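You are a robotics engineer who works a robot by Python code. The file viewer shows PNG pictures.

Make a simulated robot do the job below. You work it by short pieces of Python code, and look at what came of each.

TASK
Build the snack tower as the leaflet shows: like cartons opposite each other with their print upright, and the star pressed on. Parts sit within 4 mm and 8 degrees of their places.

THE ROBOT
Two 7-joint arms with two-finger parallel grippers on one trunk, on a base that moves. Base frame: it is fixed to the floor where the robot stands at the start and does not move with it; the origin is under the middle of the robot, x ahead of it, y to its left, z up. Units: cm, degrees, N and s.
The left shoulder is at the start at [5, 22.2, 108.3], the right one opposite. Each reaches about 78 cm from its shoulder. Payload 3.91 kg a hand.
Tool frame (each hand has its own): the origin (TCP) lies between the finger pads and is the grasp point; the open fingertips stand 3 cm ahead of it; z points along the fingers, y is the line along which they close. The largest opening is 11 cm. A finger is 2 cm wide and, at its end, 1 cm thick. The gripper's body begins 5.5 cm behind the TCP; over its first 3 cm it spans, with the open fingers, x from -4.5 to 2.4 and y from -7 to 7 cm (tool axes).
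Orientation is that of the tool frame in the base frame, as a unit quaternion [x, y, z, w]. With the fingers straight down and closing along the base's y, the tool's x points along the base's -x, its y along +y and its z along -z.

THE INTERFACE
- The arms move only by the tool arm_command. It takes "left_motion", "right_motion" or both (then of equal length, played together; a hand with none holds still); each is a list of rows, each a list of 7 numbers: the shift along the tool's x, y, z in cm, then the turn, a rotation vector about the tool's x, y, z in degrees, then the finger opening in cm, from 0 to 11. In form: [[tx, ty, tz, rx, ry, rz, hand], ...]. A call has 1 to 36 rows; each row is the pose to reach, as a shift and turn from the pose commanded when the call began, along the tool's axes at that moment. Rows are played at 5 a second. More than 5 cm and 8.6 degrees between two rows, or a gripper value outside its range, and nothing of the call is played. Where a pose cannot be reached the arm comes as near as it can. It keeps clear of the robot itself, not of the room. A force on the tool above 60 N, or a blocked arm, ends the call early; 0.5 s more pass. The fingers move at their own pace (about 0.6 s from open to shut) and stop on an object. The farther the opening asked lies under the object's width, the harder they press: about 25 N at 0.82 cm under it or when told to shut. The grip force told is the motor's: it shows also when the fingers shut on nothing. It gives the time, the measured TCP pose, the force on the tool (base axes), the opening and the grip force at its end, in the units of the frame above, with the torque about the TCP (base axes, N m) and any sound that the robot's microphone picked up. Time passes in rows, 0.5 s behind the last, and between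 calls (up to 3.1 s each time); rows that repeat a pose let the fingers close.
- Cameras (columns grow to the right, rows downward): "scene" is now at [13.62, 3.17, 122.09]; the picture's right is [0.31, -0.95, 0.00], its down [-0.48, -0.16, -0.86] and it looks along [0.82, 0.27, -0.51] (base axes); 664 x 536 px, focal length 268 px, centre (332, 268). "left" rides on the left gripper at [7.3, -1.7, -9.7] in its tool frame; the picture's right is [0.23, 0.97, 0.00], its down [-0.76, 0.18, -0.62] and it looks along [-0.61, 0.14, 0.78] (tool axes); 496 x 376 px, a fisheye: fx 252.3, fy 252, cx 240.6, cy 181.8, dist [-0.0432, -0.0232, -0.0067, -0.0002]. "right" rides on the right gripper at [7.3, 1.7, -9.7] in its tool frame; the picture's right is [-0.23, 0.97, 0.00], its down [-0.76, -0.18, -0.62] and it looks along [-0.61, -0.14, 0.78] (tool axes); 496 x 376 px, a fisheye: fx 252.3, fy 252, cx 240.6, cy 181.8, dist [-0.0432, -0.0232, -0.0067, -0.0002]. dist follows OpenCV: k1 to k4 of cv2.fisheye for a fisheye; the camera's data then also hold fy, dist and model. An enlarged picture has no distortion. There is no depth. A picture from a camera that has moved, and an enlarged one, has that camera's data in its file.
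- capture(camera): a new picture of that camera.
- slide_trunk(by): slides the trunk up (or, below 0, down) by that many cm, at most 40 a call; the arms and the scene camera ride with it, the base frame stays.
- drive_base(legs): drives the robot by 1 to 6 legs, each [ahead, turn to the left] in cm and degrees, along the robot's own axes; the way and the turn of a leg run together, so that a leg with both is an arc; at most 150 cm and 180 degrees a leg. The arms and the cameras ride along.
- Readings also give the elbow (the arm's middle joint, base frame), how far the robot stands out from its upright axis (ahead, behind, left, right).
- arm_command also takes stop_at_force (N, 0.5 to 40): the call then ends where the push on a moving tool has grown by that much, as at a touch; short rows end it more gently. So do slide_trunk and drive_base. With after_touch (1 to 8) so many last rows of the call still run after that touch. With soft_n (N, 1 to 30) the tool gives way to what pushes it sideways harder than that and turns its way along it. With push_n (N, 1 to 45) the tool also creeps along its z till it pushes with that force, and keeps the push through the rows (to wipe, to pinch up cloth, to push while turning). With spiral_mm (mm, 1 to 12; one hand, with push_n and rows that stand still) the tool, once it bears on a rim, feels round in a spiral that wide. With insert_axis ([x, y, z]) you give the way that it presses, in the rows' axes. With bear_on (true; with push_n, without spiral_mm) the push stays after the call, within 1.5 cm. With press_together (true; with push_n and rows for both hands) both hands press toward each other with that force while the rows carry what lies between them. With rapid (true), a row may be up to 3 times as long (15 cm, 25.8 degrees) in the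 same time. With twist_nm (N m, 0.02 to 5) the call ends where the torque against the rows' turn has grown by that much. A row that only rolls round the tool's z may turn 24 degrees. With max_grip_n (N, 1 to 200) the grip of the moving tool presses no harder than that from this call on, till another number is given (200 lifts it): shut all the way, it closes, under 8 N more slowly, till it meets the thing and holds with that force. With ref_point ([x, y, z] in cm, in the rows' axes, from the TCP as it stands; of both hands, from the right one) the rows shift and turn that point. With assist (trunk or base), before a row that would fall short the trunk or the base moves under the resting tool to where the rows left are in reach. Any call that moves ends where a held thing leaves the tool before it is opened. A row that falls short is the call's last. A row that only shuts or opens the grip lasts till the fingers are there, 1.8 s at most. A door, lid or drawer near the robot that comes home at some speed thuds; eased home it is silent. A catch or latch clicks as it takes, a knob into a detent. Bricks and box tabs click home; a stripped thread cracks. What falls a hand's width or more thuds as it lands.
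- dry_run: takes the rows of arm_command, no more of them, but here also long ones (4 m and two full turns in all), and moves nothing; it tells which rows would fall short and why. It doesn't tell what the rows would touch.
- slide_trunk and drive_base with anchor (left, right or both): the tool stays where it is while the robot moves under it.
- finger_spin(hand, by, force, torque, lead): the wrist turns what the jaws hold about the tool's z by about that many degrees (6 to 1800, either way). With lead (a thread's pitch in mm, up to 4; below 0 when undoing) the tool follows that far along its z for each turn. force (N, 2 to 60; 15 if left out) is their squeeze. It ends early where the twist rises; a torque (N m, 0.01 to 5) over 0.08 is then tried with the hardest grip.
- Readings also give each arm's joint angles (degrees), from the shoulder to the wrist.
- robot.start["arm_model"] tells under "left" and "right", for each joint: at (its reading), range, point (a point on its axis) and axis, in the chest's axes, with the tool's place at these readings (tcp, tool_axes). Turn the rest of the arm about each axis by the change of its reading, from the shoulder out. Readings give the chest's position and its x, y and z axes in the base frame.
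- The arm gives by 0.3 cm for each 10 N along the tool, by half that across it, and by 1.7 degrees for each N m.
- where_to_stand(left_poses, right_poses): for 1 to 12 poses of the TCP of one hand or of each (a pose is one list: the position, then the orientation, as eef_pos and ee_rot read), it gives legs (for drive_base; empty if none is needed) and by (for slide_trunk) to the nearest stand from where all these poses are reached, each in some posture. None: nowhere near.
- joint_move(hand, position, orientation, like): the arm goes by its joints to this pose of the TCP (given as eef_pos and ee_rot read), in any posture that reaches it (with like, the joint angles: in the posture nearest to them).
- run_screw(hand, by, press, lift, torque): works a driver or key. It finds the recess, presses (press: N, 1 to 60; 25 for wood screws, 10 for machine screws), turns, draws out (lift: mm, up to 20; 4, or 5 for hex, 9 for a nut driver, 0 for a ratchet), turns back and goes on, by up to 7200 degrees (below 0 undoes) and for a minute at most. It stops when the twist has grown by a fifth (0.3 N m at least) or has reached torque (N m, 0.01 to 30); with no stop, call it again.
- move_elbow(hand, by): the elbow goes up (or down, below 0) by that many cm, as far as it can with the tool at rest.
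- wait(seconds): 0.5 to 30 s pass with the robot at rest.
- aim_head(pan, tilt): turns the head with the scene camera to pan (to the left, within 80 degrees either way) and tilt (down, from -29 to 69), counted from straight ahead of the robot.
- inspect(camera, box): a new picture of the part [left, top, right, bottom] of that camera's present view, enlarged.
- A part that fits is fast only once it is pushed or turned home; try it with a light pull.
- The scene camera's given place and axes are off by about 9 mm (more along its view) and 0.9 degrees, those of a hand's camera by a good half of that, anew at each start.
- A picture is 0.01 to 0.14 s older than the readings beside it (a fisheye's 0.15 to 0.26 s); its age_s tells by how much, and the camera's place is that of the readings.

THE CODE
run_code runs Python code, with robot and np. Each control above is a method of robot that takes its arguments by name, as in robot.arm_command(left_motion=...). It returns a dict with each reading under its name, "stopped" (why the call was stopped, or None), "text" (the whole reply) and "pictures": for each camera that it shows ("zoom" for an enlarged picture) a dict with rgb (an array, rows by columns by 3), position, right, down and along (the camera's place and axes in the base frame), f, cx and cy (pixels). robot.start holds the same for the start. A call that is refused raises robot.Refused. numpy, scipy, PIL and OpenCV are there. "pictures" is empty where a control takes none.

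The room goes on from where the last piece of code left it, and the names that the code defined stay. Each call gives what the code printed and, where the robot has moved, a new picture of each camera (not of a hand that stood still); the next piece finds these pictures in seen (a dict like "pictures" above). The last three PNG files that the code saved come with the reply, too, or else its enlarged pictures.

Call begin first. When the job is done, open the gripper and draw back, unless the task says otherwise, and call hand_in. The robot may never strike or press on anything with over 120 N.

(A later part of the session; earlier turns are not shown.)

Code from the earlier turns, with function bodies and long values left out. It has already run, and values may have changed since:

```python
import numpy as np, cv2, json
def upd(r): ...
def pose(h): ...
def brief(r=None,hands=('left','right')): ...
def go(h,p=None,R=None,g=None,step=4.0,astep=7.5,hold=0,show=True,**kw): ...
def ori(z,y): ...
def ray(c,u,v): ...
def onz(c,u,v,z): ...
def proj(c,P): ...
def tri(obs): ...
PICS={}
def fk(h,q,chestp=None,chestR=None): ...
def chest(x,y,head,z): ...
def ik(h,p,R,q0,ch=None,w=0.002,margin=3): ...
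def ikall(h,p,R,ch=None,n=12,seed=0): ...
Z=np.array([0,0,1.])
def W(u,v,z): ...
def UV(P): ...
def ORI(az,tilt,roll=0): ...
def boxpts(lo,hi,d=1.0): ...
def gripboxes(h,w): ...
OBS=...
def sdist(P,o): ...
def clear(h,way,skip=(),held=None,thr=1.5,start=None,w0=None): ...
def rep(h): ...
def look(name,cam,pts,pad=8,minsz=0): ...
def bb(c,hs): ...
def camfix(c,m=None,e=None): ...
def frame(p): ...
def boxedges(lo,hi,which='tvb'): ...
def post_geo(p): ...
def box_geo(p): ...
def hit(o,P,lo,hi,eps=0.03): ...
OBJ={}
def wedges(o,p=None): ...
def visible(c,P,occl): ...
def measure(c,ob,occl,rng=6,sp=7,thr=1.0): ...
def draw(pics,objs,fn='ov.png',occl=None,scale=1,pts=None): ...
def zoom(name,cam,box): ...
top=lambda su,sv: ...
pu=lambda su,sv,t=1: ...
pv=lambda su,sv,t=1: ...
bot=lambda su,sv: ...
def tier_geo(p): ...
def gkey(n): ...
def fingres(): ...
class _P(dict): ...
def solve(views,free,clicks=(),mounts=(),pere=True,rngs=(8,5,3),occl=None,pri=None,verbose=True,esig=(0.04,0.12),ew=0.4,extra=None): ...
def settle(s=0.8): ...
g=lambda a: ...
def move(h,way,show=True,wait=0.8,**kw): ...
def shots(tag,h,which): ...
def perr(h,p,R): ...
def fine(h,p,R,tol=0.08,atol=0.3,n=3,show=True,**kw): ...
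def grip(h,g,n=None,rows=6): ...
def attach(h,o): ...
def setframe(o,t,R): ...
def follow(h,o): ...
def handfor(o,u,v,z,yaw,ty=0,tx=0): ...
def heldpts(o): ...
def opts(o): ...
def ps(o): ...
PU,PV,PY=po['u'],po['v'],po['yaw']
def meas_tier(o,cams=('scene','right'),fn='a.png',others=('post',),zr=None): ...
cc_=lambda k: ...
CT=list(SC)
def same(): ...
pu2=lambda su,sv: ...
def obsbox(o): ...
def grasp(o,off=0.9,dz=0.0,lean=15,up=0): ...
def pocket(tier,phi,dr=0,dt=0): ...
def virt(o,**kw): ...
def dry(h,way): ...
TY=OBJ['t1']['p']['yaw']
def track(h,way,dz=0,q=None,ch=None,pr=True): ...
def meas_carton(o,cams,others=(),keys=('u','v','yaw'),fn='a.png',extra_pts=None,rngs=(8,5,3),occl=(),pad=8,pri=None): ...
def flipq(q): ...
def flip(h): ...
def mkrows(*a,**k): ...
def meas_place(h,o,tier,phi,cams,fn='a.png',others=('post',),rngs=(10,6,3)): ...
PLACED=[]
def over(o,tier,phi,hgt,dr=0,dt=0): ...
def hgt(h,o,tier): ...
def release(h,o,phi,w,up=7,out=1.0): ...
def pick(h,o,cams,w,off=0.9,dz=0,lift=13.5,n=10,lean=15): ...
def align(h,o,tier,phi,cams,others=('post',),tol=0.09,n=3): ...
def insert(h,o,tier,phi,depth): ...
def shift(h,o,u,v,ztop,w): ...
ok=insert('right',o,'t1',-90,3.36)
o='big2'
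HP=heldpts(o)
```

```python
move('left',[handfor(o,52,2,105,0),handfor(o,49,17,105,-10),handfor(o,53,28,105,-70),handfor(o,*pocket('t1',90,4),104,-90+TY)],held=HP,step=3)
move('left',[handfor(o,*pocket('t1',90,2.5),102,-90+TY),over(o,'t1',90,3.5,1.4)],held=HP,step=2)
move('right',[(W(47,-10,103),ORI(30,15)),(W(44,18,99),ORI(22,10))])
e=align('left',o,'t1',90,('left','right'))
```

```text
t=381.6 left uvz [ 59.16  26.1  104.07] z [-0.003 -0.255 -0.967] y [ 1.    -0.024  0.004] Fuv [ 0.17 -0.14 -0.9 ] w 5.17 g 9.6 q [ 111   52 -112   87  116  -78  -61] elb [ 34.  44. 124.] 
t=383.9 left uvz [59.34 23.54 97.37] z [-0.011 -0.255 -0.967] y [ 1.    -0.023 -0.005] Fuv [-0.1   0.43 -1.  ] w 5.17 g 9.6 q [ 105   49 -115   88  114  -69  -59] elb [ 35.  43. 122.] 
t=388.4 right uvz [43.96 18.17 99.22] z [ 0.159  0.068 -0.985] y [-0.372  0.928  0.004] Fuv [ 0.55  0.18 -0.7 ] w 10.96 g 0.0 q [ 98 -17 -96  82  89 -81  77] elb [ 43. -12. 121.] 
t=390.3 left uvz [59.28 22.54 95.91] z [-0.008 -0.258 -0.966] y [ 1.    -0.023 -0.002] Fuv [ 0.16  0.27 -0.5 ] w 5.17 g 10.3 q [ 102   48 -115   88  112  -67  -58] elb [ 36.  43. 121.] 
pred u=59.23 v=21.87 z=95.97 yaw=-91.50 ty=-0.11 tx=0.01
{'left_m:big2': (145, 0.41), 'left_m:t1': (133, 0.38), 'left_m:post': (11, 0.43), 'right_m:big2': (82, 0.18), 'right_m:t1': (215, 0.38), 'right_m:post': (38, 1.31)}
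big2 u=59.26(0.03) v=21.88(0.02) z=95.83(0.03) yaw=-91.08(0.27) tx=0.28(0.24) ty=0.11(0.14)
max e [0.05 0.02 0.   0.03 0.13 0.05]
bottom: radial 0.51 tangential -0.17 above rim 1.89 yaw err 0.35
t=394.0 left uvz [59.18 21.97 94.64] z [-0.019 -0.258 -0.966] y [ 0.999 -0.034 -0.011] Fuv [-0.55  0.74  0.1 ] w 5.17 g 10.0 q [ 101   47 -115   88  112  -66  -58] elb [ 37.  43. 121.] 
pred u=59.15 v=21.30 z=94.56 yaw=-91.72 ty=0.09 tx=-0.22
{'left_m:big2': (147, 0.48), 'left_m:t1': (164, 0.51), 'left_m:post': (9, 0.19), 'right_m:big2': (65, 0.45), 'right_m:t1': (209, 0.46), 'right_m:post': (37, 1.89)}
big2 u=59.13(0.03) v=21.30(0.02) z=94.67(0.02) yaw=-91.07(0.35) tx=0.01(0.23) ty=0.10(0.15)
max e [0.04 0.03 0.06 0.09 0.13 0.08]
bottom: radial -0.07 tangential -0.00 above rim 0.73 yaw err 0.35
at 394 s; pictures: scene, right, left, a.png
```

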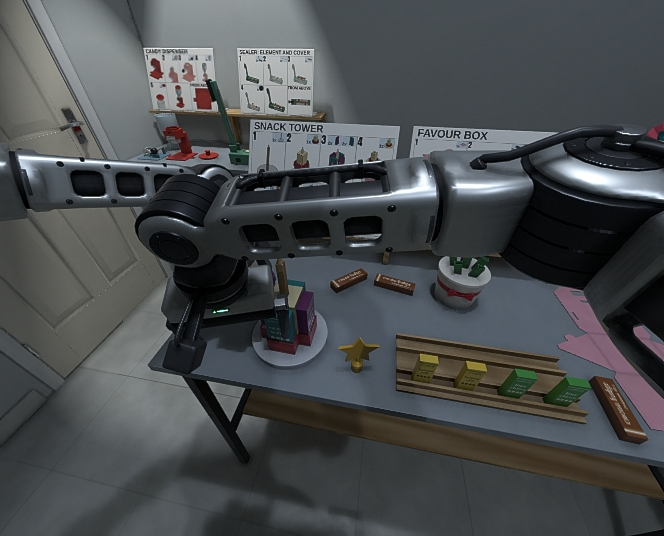

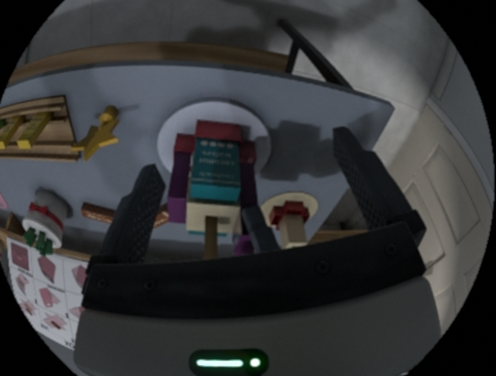

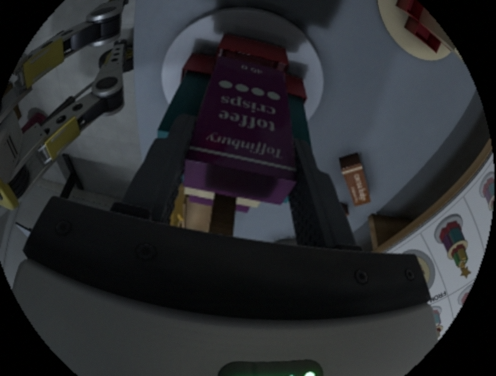

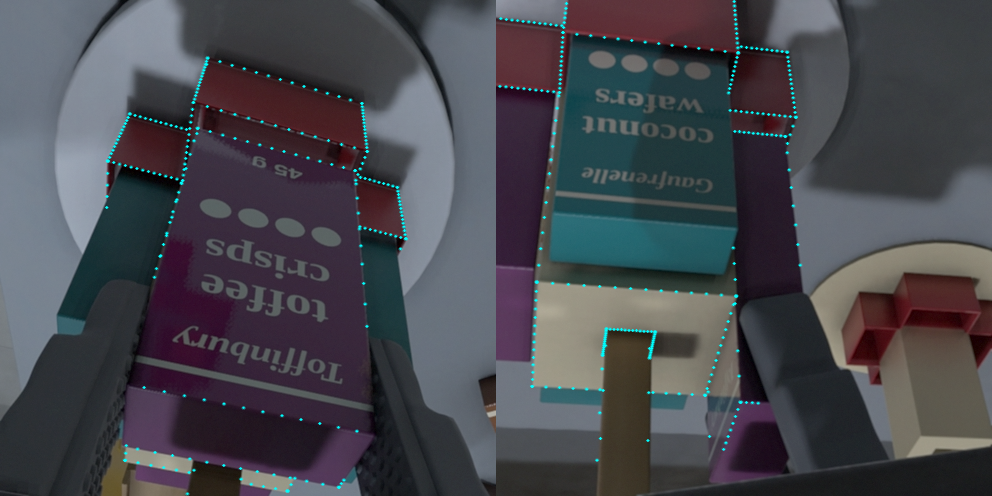

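```python
ok=insert('left',o,'t1',90,3.36);print(ok)
e=meas_place('left',o,'t1',90,('left','right'))
```

```text
t=398.1 left uvz [59.11 22.07 92.75] z [-0.019 -0.258 -0.966] y [ 0.999 -0.034 -0.011] Fuv [ 0.   0.  -0.2] w 5.17 g 9.7 q [  98   46 -115   87  111  -64  -59] elb [ 37.  43. 120.] 
height over rim -1.16
t=402.1 left uvz [59.14 21.98 90.5 ] z [-0.016 -0.257 -0.966] y [ 0.999 -0.039 -0.006] Fuv [-0.24 -0.15 -0.2 ] w 5.17 g 9.9 q [  96   46 -115   86  110  -62  -59] elb [ 37.  42. 119.] stopped in row 18 (left hand): the force on the tool changed by as much as was asked; the commanded pose now lies on the row's line, as far along as the tool got stopped in row 18 (left hand): the force on the tool changed by as much as was asked; the commanded pose now lies on the row's line, as far along as the tool got
t=402.9 left uvz [59.14 21.98 90.5 ] z [-0.014 -0.256 -0.967] y [ 0.999 -0.036 -0.005] Fuv [-0.41 -0.01 -0.7 ] w 5.17 g 9.5 q [  96   46 -115   86  110  -62  -59] elb [ 37.  42. 119.] 
height over rim -3.41
True
pred u=59.09 v=21.31 z=90.53 yaw=-91.19 ty=0.22 tx=0.37
{'left_m:big2': (113, 0.18), 'left_m:t1': (189, 0.45), 'right_m:big2': (27, 0.28), 'right_m:t1': (181, 0.33), 'right_m:post': (13, 1.4)}
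big2 u=59.17(0.03) v=21.32(0.02) z=90.60(0.02) yaw=-91.76(0.36) tx=-0.01(0.27) ty=-0.08(0.23)
max e [0.03 0.02 0.02 0.03 0.12 0.11]
bottom: radial -0.08 tangential -0.05 above rim -3.34 yaw err -0.34
at 403 s; pictures: scene, left, a.png
```

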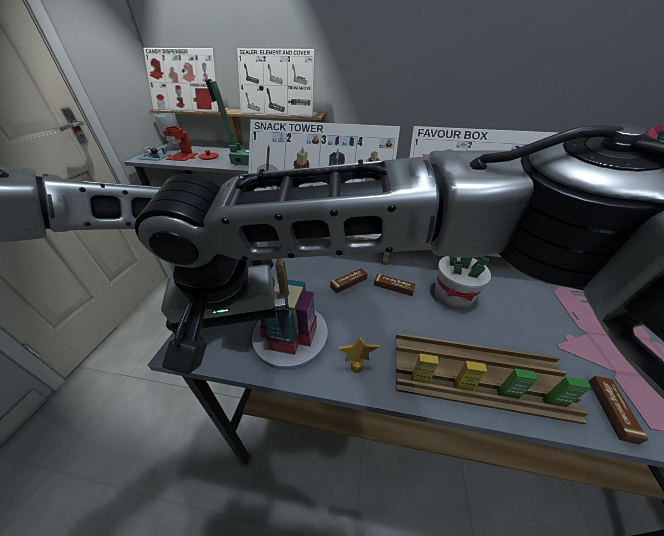

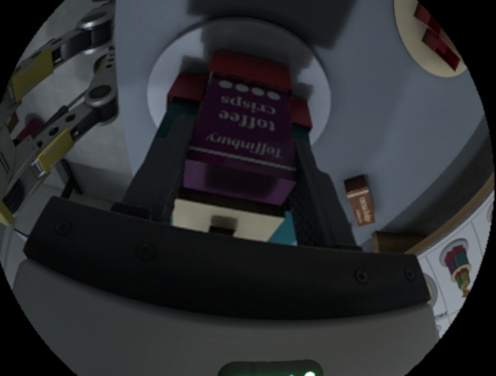

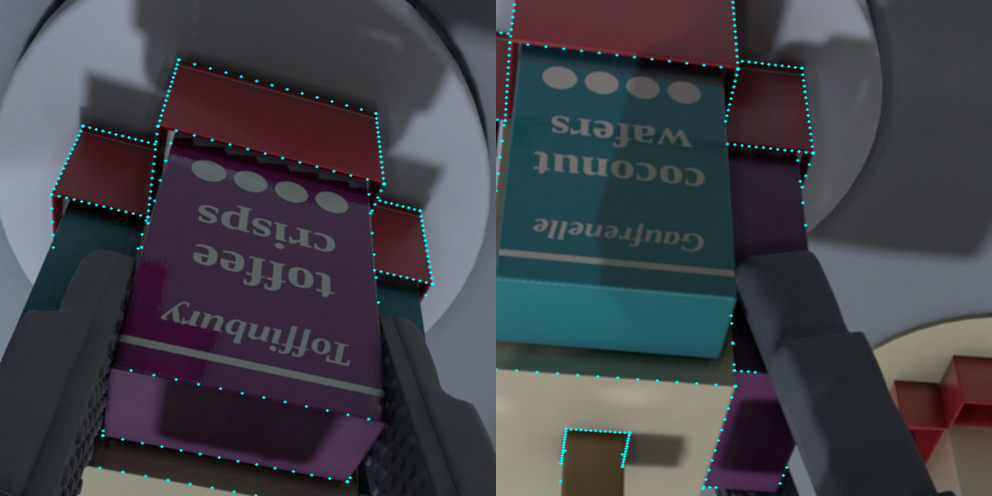

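```python
release('left',o,90,6.6)
move('right',[(W(46,0,103),ORI(40,20)),(W(57,-2,103),ORI(80,40))])
move('left',[(W(60,32,102),ORI(-60,20),8)])
V=[]
for cam in('left','right','scene'):
    look(cam+'_2',cam,np.vstack([opts('t1'),opts('post')]),minsz=83);V+=[(cam+'_2','t1'),(cam+'_2','post')]
solve(V,{'t1':['u','v','yaw'],'post':['u','v']},occl=['t1','post']+PLACED)
draw(['left_2','right_2','scene_2'],['t1','post'],'pre.png',occl=['t1','post']+PLACED)
def t2_geo(p):
    E,B=tier_geo(p);Rd=p['Rd'];a=np.radians(np.arange(0,361,12));C=np.c_[Rd*np.cos(a),Rd*np.sin(a),0*a+p['zb']]
    E=np.vstack([E,np.stack([C[:-1],C[1:]],1)])
    for t in np.radians([10,22,34,45,56,68,80]): B.append(((-Rd*np.cos(t)*.99,-Rd*np.sin(t)*.99,0),(Rd*np.cos(t)*.99,Rd*np.sin(t)*.99,p['zb'])))
    return E,B
c=camfix(PICS['L1_t2']);print([np.linalg.norm(UV(onz(c,*q,78.3))[:2]-[74.97,33.98]) for q in[(36,120),(397,120),(300,277)]])
OBJ['t2']['geo']=t2_geo;OBJ['t2']['p']['Rd']=6.3
OBS['t2p']=((74.97,33.98,79.3),(3.8,3.8,1.3),0)
Rg=ORI(OBJ['t2']['p']['yaw'],35)
move('left',[(W(66,34,99),ORI(-20,30),7),(W(70,33.98,92.5),Rg,7)])
look('L2_t2','left',opts('t2'));look('S2_t2','scene',opts('t2'))
solve([(n,'t2') for n in('L2_t2','S2_t2','L1_t2','S1_t2','R1_t2')],{'t2':['u','v','yaw','Rd','H','a','ph','zb','pr','pw']},rngs=(10,6,3))
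draw(['L2_t2','S2_t2'],['t2'],'a.png')
```

```text
t=404.6 left uvz [59.15 21.98 90.5 ] z [-0.019 -0.256 -0.966] y [ 0.999 -0.045 -0.008] Fuv [ 0.58 -0.13  0.1 ] w 6.58 g 0.0 q [  96   46 -115   86  110  -62  -60] elb [ 37.  42. 119.] 
t=408.8 left uvz [59.25 23.14 97.66] z [-0.018 -0.258 -0.966] y [ 0.999 -0.045 -0.007] Fuv [-0.25 -1.07  0.5 ] w 6.58 g 0.1 q [ 103   49 -112   88  113  -70  -60] elb [ 36.  43. 122.] 
t=412.2 right uvz [ 56.94  -2.06 103.05] z [ 0.111  0.634 -0.766] y [-0.985  0.17  -0.002] Fuv [-0.2   0.46  0.5 ] w 10.96 g 0.0 q [ 87  37 -86 100 101 -55 -22] elb [ 40. -39. 116.] 
t=414.4 left uvz [ 59.89  32.02 102.  ] z [ 0.171 -0.299 -0.939] y [ 0.864  0.503 -0.003] Fuv [0.3  0.85 0.4 ] w 7.96 g 0.0 q [ 110   63 -113   89  112  -69  -38] elb [ 30.  48. 122.] 
{'left_2:t1': (166, 0.32), 'right_2:t1': (178, 0.34), 'right_2:post': (65, 0.43), 'scene_2:t1': (235, 0.3), 'scene_2:post': (74, 0.38)}
t1 u=58.91(0.05) v=17.23(0.05) yaw=-1.59(0.16)
post u=58.84(0.05) v=17.21(0.06)
max e [0.02 0.03 0.01 0.08 0.11 0.04]
[np.float64(6.397437056627894), np.float64(6.438046249976342), np.float64(6.56849896957249)]
t=417.5 left uvz [70.12 34.04 92.32] z [ 0.575 -0.006 -0.818] y [0.012 1.    0.001] Fuv [-0.91  0.52  0.1 ] w 7.06 g 0.1 q [ 101   51 -125   82   75  -35   44] elb [ 35.  44. 120.] 
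{'L2_t2:t2': (392, 0.37), 'S2_t2:t2': (375, 0.3), 'L1_t2:t2': (377, 0.28), 'S1_t2:t2': (371, 0.23), 'R1_t2:t2': (288, 0.32)}
t2 u=74.95(0.05) v=34.04(0.04) yaw=-0.66(0.11) Rd=6.42(0.01) H=8.78(0.04) a=1.91(0.00) ph=2.65(0.04) zb=0.28(0.05) pr=3.80(0.01) pw=1.88(0.01)
max e [0.04 0.02 0.01 0.12 0.08 0.05]
at 418 s; pictures: scene, right, left, pre.png, a.png
```

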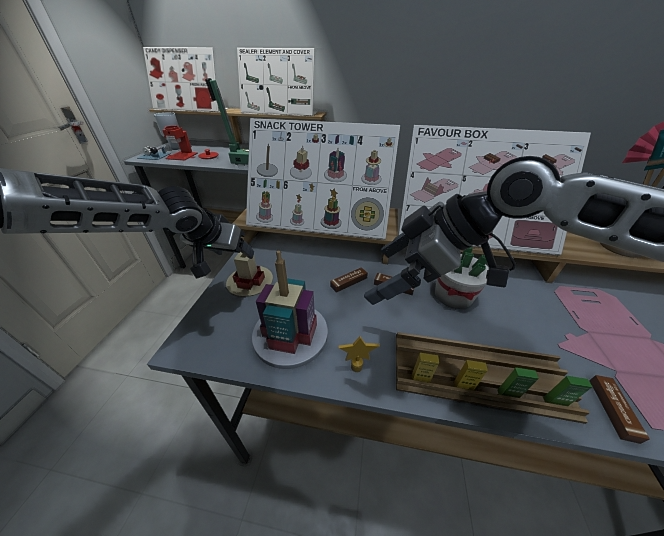

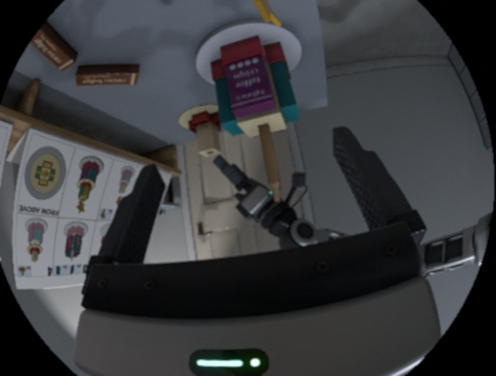

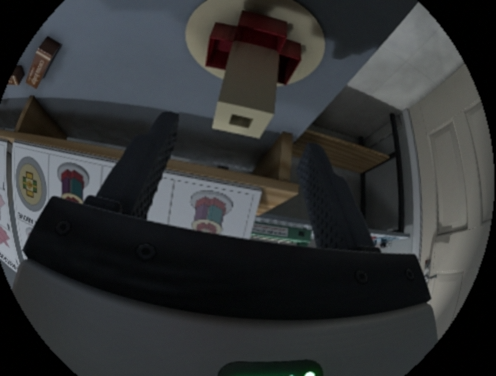

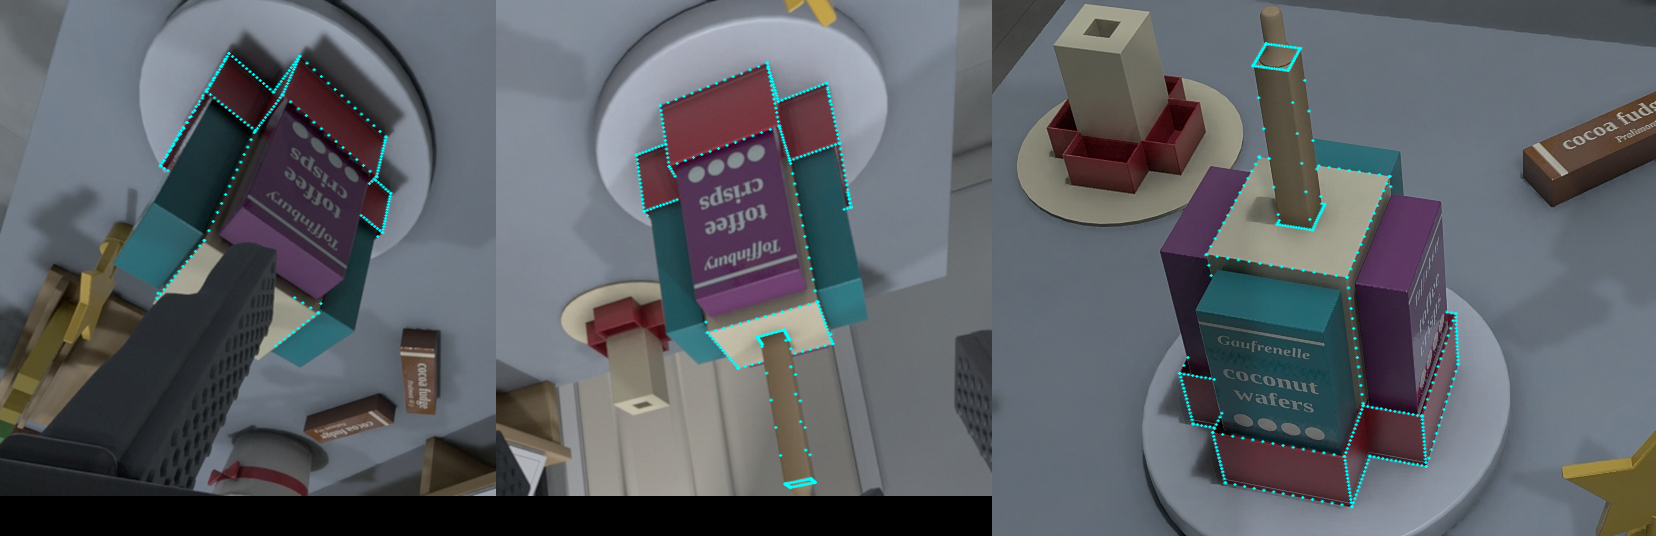

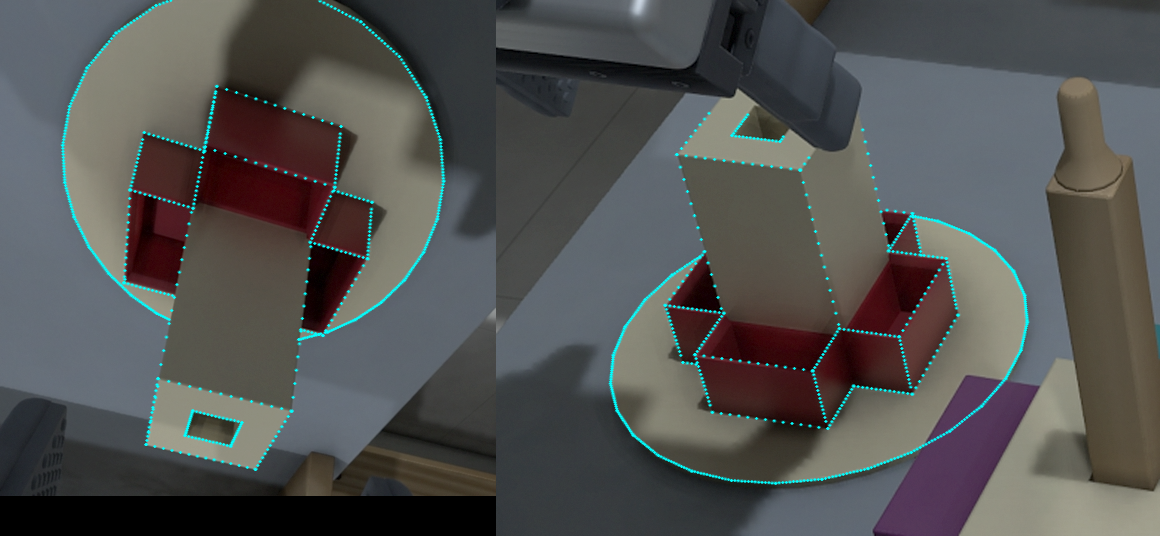

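```python
T2=OBJ['t2']['p'];Rg=ORI(T2['yaw'],35);pg=W(T2['u']-.4,T2['v'],85.3)
move('left',[(pg+Rg.apply([0,0,-5]),Rg,6)],step=1,show=False)
r=move('left',[(pg,Rg,6)],step=.7,stop_at_force=3);print(UV(pg))
grip('left',4.4,20,2);grip('left',0,20)
attach('left','t2');OBJ['t2']['hand'][0][1]=0;del OBS['t2'],OBS['t2p']
HP=heldpts('t2');p,R=pose('left')
move('left',[(p+3*Z,R)],step=1,check=False,show=False,wait=0)
po=OBJ['post']['p'];po.update(u=58.9,v=17.2);PU,PV=58.9,17.2;OBJ['t1']['p'].update(u=58.95,v=17.24,yaw=-1.5)
move('left',[handfor('t2',73,34,95,PY),handfor('t2',70,32,105,PY),handfor('t2',PU,PV,105,PY)],step=2.5,held=HP)
move('left',[handfor('t2',PU,PV,102.8,PY)],step=.5,check=False,stop_at_force=3)
def meas_t2(cams=('left','right','scene'),rngs=(10,6,3)):
    follow('left','t2');print('pred',ps('t2'));V=[];names=[]
    for cam in cams:
        n=cam+'_m';look(n,cam,np.vstack([opts('t2'),bb((PU,PV,91),(3,3,1))]),minsz=83,pad=2);V+=[(n,'t2'),(n,'post'),(n,'t1')];names.append(n)
    solve(V,{'t2':['u','v','z','yaw','tx','ty'],'post':['u','v']},occl=['t1','t2','post']+PLACED,rngs=rngs)
    draw(names,['t1','t2','post'],'a.png',occl=['t1','t2','post']+PLACED)
meas_t2()
```

```text
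near: {('f+', 't2'): 1.18, ('f-', 't2'): 1.03}
  near: {('f+', 't2'): 1.03, ('f-', 't2'): 1.02, ('fb+', 't2'): 1.16, ('fb-', 't2'): 1.02}
t=422.8 left uvz [74.55 34.18 85.14] z [ 0.574 -0.008 -0.819] y [ 0.013  1.    -0.   ] Fuv [-0.13  0.34  0.6 ] w 5.98 g 0.1 q [  86   40 -121   60   84  -28   32] elb [ 39.  40. 115.] 
[74.55 34.04 85.3 ]
t=424.1 left uvz [74.55 34.18 85.14] z [ 0.575 -0.008 -0.818] y [ 0.013  1.    -0.001] Fuv [ 1.11  0.36 -0.3 ] w 4.41 g 0.0 q [  86   40 -121   60   84  -28   32] elb [ 39.  40. 115.] 
t=426.1 left uvz [74.55 34.2  85.14] z [ 0.575 -0.008 -0.818] y [ 0.013  1.    -0.001] Fuv [-0.13 -0.58  0.3 ] w 3.78 g 20.2 q [  86   40 -121   60   84  -28   32] elb [ 39.  40. 115.] 
t=432.3 left uvz [ 58.7   17.06 112.49] z [ 0.575 -0.01  -0.818] y [0.02  1.    0.002] Fuv [-0.54  0.33 -0.7 ] w 3.78 g 20.3 q [ 128   45 -114  115   82  -69   70] elb [ 33.  42. 130.] 
t=434.7 left uvz [ 58.66  17.26 109.84] z [ 0.578 -0.019 -0.816] y [ 0.027  1.    -0.005] Fuv [ 0.55  0.18 -1.1 ] w 3.78 g 19.8 q [ 126   46 -117  118   78  -66   73] elb [ 34.  42. 130.] 
pred u=59.08 v=17.21 z=102.70 yaw=-1.46 ty=-0.19 tx=-0.25
{'left_m:t2': (349, 0.39), 'right_m:t2': (117, 0.35), 'right_m:post': (65, 0.55), 'right_m:t1': (53, 0.57), 'scene_m:t2': (153, 0.23), 'scene_m:post': (43, 0.46), 'scene_m:t1': (71, 0.41)}
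t2 u=58.92(0.03) v=17.10(0.03) z=102.56(0.02) yaw=-1.62(0.19) tx=-0.45(0.14) ty=-0.13(0.15)
post u=58.90(0.04) v=17.20(0.03)
max e [0.03 0.06 0.01 0.11 0.14 0.05]
at 435 s; pictures: scene, left, a.png
```

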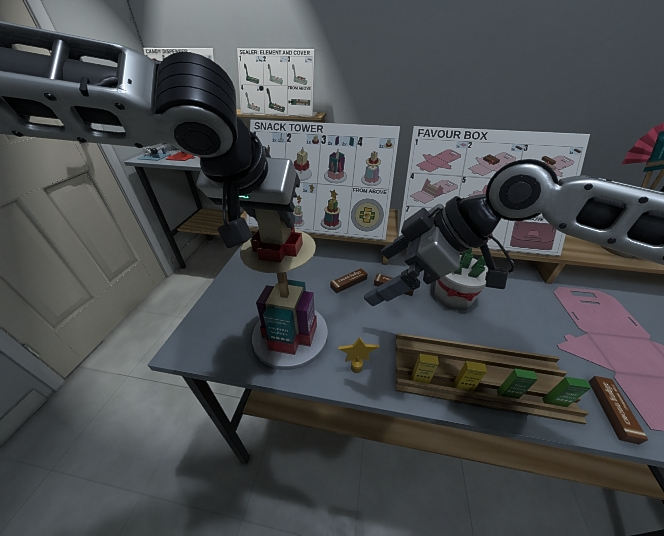

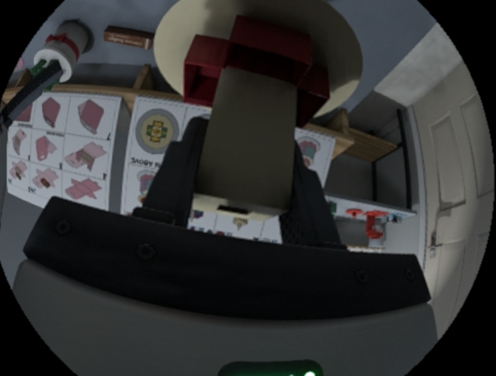

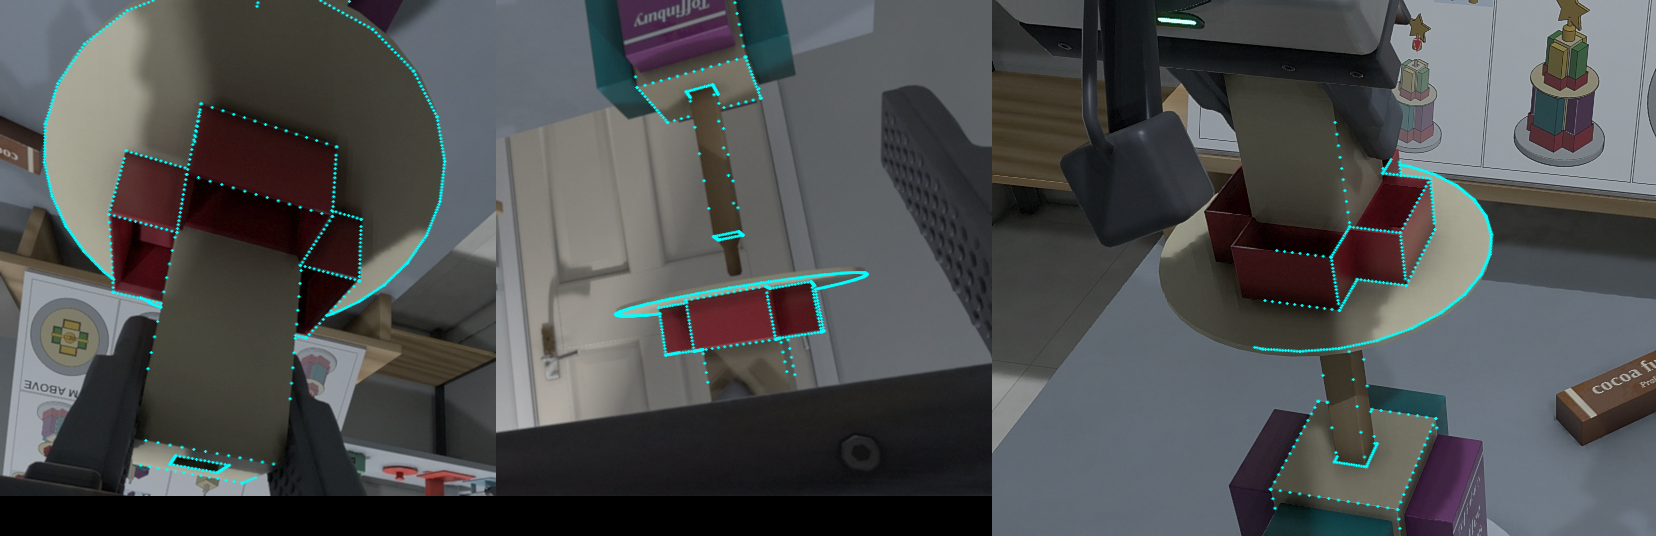

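```python
attach('left','t2')
r=move('left',[handfor('t2',PU,PV,100.3,PY)],step=0.4,check=False,stop_at_force=3);follow('left','t2');print(ps('t2'))
if not r['stopped']:
    r=move('left',[handfor('t2',PU,PV,97,PY)],step=0.2,check=False,stop_at_force=3);follow('left','t2');print(ps('t2'))
if not r['stopped']:
    r=move('left',[handfor('t2',PU,PV,92.2,PY)],step=0.5,check=False,stop_at_force=4);follow('left','t2');print(ps('t2'))
if not r['stopped']:
    r=move('left',[handfor('t2',PU,PV,90.8,PY)],step=0.1,check=False,stop_at_force=3);follow('left','t2');print(ps('t2'))
meas_t2()
```

```text
t=437.2 left uvz [ 58.55  17.3  107.68] z [ 0.576 -0.006 -0.818] y [0.017 1.    0.005] Fuv [ 1.09  1.18 -0.8 ] w 3.78 g 19.7 q [ 123   46 -118  118   74  -65   76] elb [ 34.  42. 129.] 
u=58.80 v=17.22 z=100.39 yaw=-1.08 ty=0.04 tx=0.12
t=441.7 left uvz [ 58.55  17.23 104.08] z [ 0.573 -0.012 -0.819] y [0.028 1.    0.005] Fuv [-0.05  0.22 -1.  ] w 3.78 g 20.1 q [ 120   45 -121  119   68  -62   79] elb [ 35.  42. 127.] 
u=58.77 v=17.14 z=96.79 yaw=-1.70 ty=0.18 tx=0.09
t=445.0 left uvz [58.6  17.12 99.46] z [ 0.574 -0.01  -0.819] y [0.026 1.    0.006] Fuv [-4.23 -0.56 -0.1 ] w 3.78 g 20.3 q [ 114   44 -124  119   60  -59   85] elb [ 36.  42. 126.] 
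u=58.83 v=17.04 z=92.17 yaw=-1.55 ty=0.18 tx=0.17
t=447.2 left uvz [58.71 17.34 98.79] z [ 0.574 -0.009 -0.819] y [0.018 1.    0.001] Fuv [-1.93 -0.37 -2.1 ] w 3.78 g 20.4 q [ 113   44 -124  119   58  -59   86] elb [ 36.  42. 125.] stopped in row 9 (left hand): the force on the tool changed by as much as was asked; the commanded pose now lies on the row's line, as far along as the tool got stopped in row 9 (left hand): the force on the tool changed by as much as was asked; the commanded pose now lies on the row's line, as far along as the tool got
t=448.1 left uvz [58.71 17.34 98.8 ] z [ 0.574 -0.009 -0.819] y [0.018 1.    0.001] Fuv [-5.43 -1.31 -1.1 ] w 3.78 g 19.6 q [ 113   44 -124  119   58  -59   86] elb [ 36.  42. 125.] 
u=58.95 v=17.23 z=91.51 yaw=-1.14 ty=0.17 tx=-0.08
pred u=58.95 v=17.23 z=91.51 yaw=-1.14 ty=0.17 tx=-0.08
{'left_m:t2': (347, 0.33), 'left_m:t1': (10, 0.3), 'right_m:t2': (352, 0.44), 'right_m:t1': (9, 0.52), 'scene_m:t2': (164, 0.33), 'scene_m:t1': (26, 0.24)}
t2 u=58.98(0.02) v=17.29(0.02) z=91.59(0.03) yaw=-1.01(0.14) tx=0.02(0.10) ty=0.15(0.11)
post u=58.90(1.00) v=17.20(1.00)
max e [0.04 0.03 0.05 0.09 0.17 0.04]
at 448 s; pictures: scene, left, a.png
```

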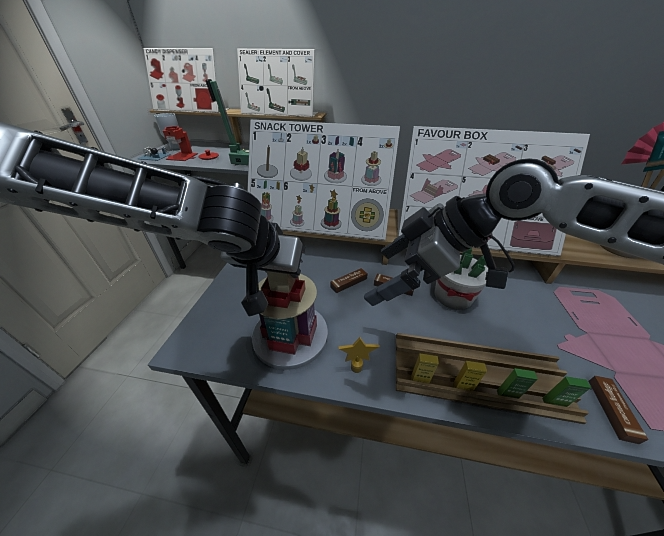

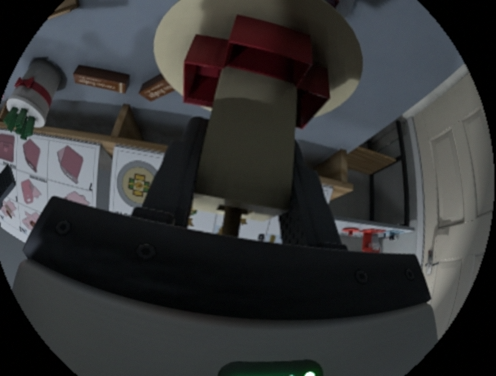

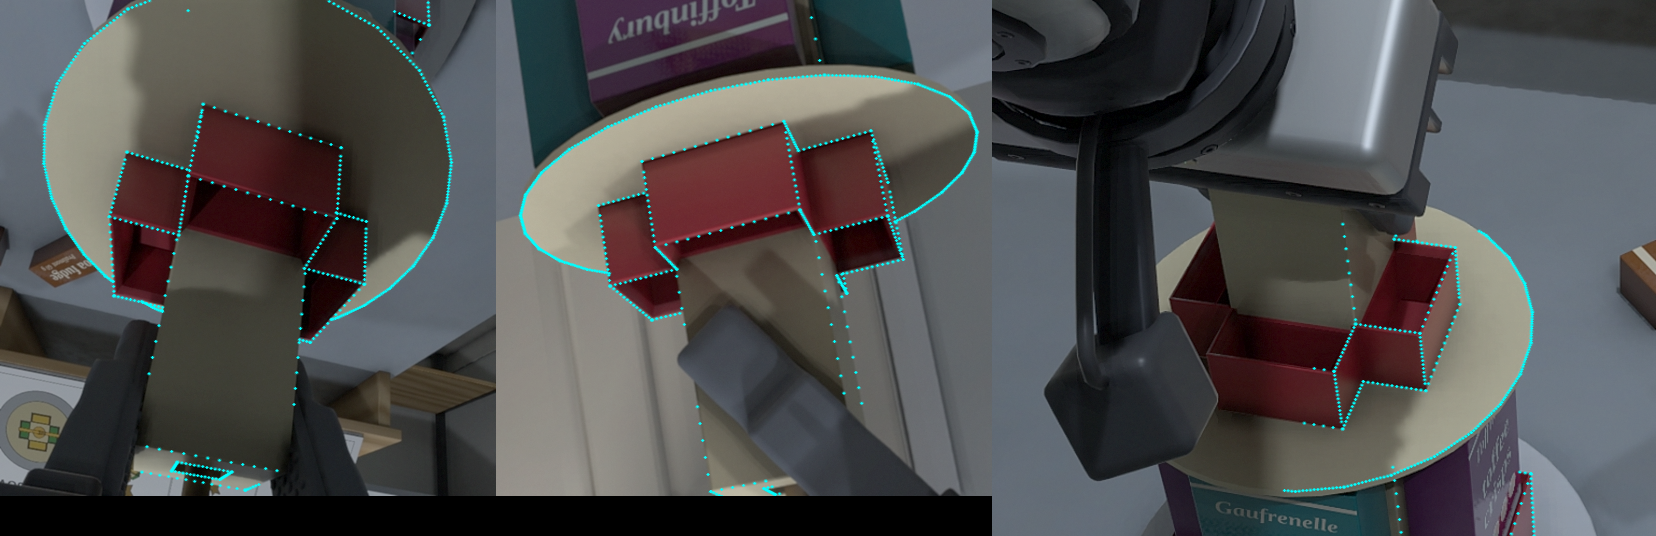

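```python
p,R=pose('left')
move('left',[(p+W(-0.15,-0.03,0),R)],check=False,hold=2)
p,R=pose('left')
r=move('left',[(p+W(0,0,-0.7),R)],step=.07,check=False,stop_at_force=3);follow('left','t2');print(ps('t2'))
```

```text
t=449.5 left uvz [58.72 17.35 98.81] z [ 0.574 -0.009 -0.819] y [0.018 1.    0.001] Fuv [-2.73 -0.7  -0.8 ] w 3.78 g 19.9 q [ 113   44 -124  119   58  -59   86] elb [ 36.  42. 125.] 
t=451.7 left uvz [58.66 17.26 98.55] z [ 0.574 -0.009 -0.819] y [0.018 1.    0.001] Fuv [ 0.19 -2.3   0.5 ] w 3.78 g 20.2 q [ 112   44 -124  119   58  -59   86] elb [ 36.  42. 125.] stopped in row 8 (left hand): the force on the tool changed by as much as was asked; the commanded pose now lies on the row's line, as far along as the tool got stopped in row 8 (left hand): the force on the tool changed by as much as was asked; the commanded pose now lies on the row's line, as far along as the tool got
t=452.5 left uvz [58.66 17.26 98.55] z [ 0.574 -0.009 -0.819] y [0.018 1.    0.001] Fuv [ 0.23 -3.44  0.4 ] w 3.78 g 19.8 q [ 112   44 -124  119   58  -59   86] elb [ 36.  42. 125.] 
u=58.89 v=17.15 z=91.26 yaw=-1.14 ty=0.17 tx=-0.08
at 452 s; pictures: scene
```

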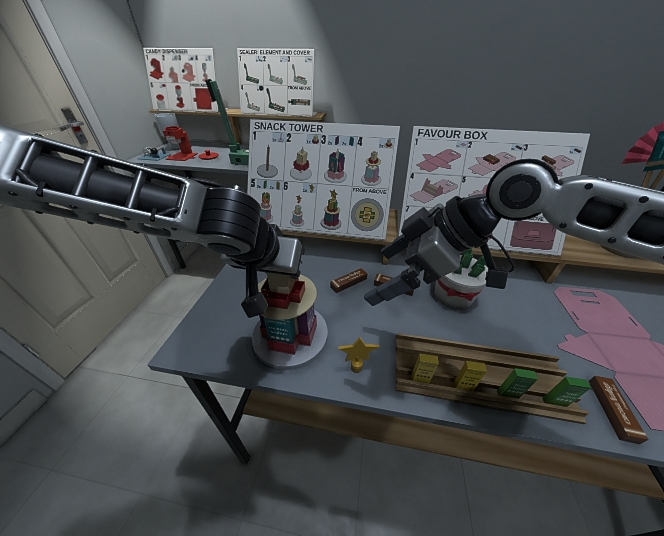

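```python
grip('left',6.5,rows=4)
p,R=pose('left')
move('left',[(p+R.apply([0,0,-8]),R)],step=1.5,check=False,stop_at_force=3)
OBS['t2']=((PU,PV,95.7),(1.9,1.9,4.4),PY);OBS['t2p']=((PU,PV,92.7),(3.8,1.9,1.3),PY);OBS['t2q']=((PU,PV,92.7),(1.9,3.8,1.3),PY);OBS['t2d']=((PU,PV,91.45),(6.4,6.4,.15),PY)
move('left',[(W(54,30,106),ORI(-60,25),9)])
V=[]
for cam in('left','right','scene'):
    look(cam+'_3',cam,np.vstack([opts('t2'),bb((PU,PV,85),(5,5,5)),W(PU,PV,102.5)]),minsz=83);V+=[(cam+'_3','t1'),(cam+'_3','t2')]
solve(V,{'t2':['u','v','z','yaw'],'t1':['u','v','yaw']},occl=['t1','t2','post']+PLACED)
draw(['left_3','right_3','scene_3'],['t1','t2'],'a.png',occl=['t1','t2','post']+PLACED)
SB=bb((53.5,1.3,84),(1.5,4.5,6))
look('S_star','scene',SB)
```

```text
t=454.1 left uvz [58.5  17.37 98.52] z [ 0.574 -0.009 -0.819] y [0.018 1.    0.001] Fuv [-0.24 -0.15 -0.2 ] w 6.51 g 0.1 q [ 112   44 -124  119   58  -59   86] elb [ 36.  42. 125.] 
t=458.6 left uvz [ 53.95  17.35 105.11] z [ 0.574 -0.009 -0.819] y [0.018 1.    0.001] Fuv [-0.21 -0.46  1.1 ] w 6.51 g 0.1 q [ 123   49 -120  130   68  -67   84] elb [ 33.  44. 128.] 
t=461.7 left uvz [ 53.91  29.99 105.96] z [ 0.215 -0.371 -0.903] y [0.868 0.497 0.002] Fuv [-0.02 -0.51  1.  ] w 8.96 g 0.0 q [ 123   73 -118  106  112  -69  -32] elb [ 24.  50. 122.] 
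{'left_3:t1': (117, 0.39), 'left_3:t2': (241, 0.37), 'right_3:t1': (114, 0.27), 'right_3:t2': (163, 0.36), 'scene_3:t1': (144, 0.35), 'scene_3:t2': (312, 0.23)}
t2 u=58.90(0.05) v=17.25(0.05) z=91.35(0.02) yaw=-1.25(0.23)
t1 u=58.89(0.05) v=17.23(0.05) yaw=-1.49(0.19)
max e [0.02 0.03 0.   0.08 0.1  0.03]
at 462 s; pictures: scene, left, a.png
```

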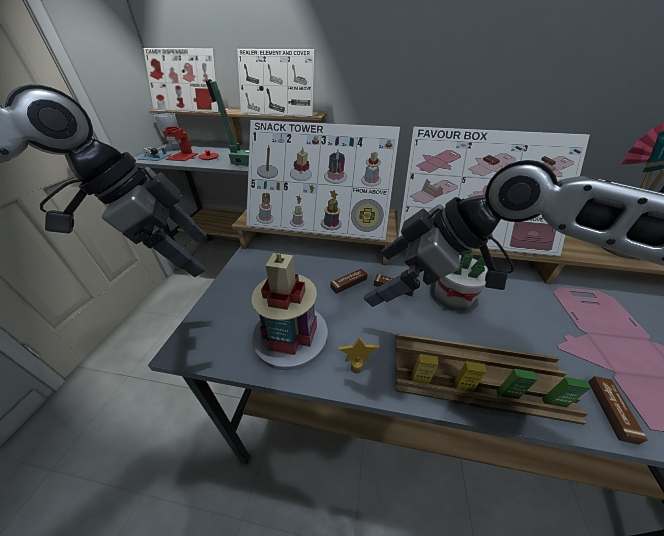

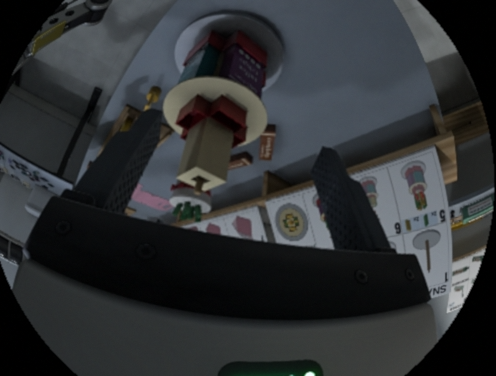

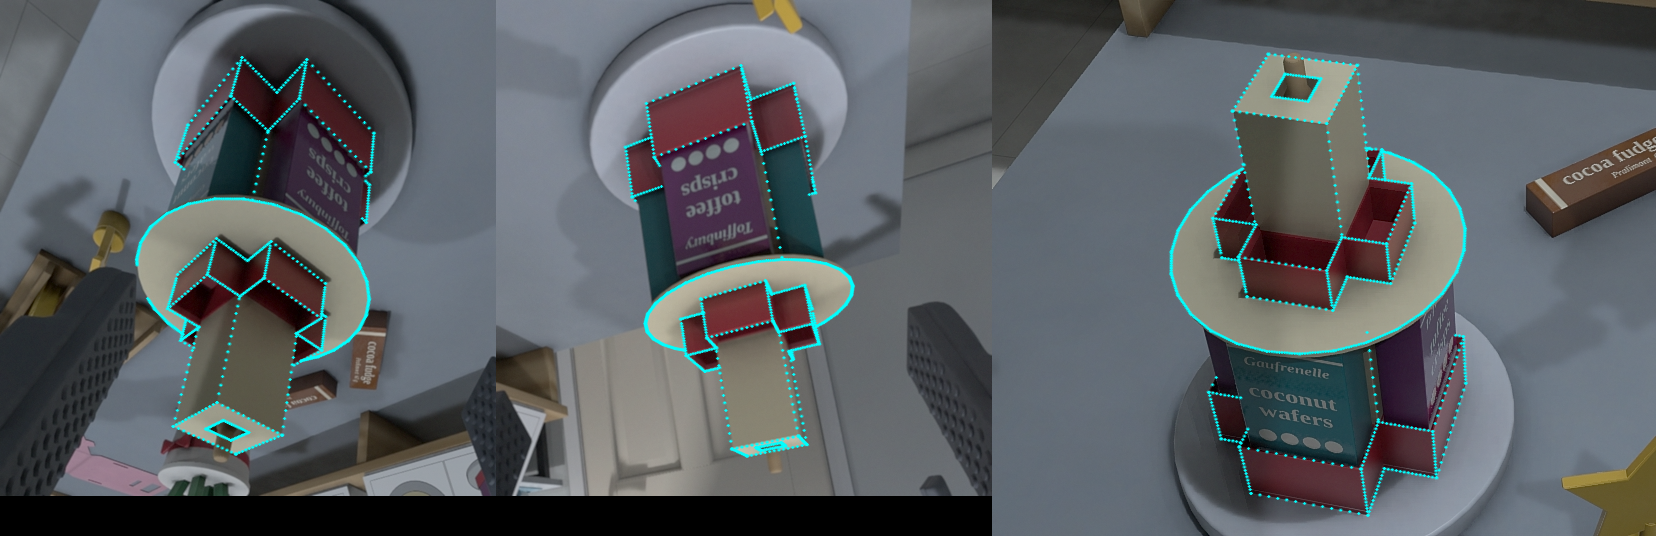

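```python
for k in CT:
    if 'sm' in k: OBJ[k]['p'].update(H=7.97,t=1.48,w=3.16);obsbox(k)
TY2=OBJ['t2']['p']['yaw']
move('right',[(W(55,-20,104),ORI(65,30)),(W(49,-40,100),ORI(60,25))])
o='sm0';GS=dict(off=0.9,dz=0.4,lean=10)
move('left',[(W(52,25,112),ORI(-30,15),5),(*grasp(o,up=24,**GS),5)])
move('left',[(*grasp(o,up=8,**GS),5)])
virt(o,**GS)
wayf=[grasp(o,up=20,**GS),handfor(o,56,0,110,-60),handfor(o,62,6,112,-130),handfor(o,*pocket('t2',0,2),112,-179+TY2),over(o,'t2',0,3.5,1.4),over(o,'t2',0,0.5),over(o,'t2',0,-2.4)]
print(dry('left',wayf));track('left',wayf)
```

```text
t=465.1 right uvz [ 48.64 -40.06 100.11] z [ 0.21   0.364 -0.907] y [-0.866  0.5   -0.   ] Fuv [ 0.13 -0.34  0.2 ] w 10.96 g 0.0 q [ 81  91 -82 105 108 -72 -49] elb [ 16. -52. 118.] 
t=469.3 left uvz [ 51.77 -10.84 111.16] z [ 0.173 -0.    -0.985] y [0.006 1.    0.001] Fuv [ 0.2  -0.46  0.3 ] w 4.97 g 0.1 q [ 125   -8 -109   76  121  -76   76] elb [ 39.  16. 134.] 
t=471.5 left uvz [ 51.66 -11.23  95.03] z [ 0.173 -0.    -0.985] y [0.006 1.    0.001] Fuv [-0.35 -0.64 -0.1 ] w 4.97 g 0.0 q [ 110  -12 -120   80  107  -61   85] elb [ 42.  14. 126.] 
every row is in reach
[ 51.7 -11.  107.1] err 0.00 [ 121   -8 -109   79  115  -73   79] elb [ 40.  16. 132.] wr [ 48. -11. 126.]
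[ 55.5   0.8 110.4] err 0.00 [ 115   19 -102   89  113  -78    8] elb [ 41.  30. 130.] wr [ 54.   4. 129.]
[ 62.6   6.7 112.4] err 0.00 [107  15 -94  58 114 -98 -84] elb [ 43.  28. 126.] wr [ 65.   9. 131.]
[ 64.6  17.1 112.4] err 0.00 [ 107   19  -95   50  107 -109 -148] elb [ 43.  30. 126.] wr [ 68.  17. 131.]
[ 64.   17.1 105.9] err 0.00 [ 101   23  -97   59  105 -101 -145] elb [ 43.  32. 123.] wr [ 67.  17. 125.]
[ 62.6  17.2 102.9] err 0.00 [  98   27  -97   66  104  -98 -142] elb [ 42.  34. 121.] wr [ 66.  17. 122.]
[ 62.6  17.2 100. ] err 0.00 [  94   27  -96   67  101  -96 -142] elb [ 42.  34. 119.] wr [ 66.  17. 119.]
at 471 s; pictures: scene, right, left
```

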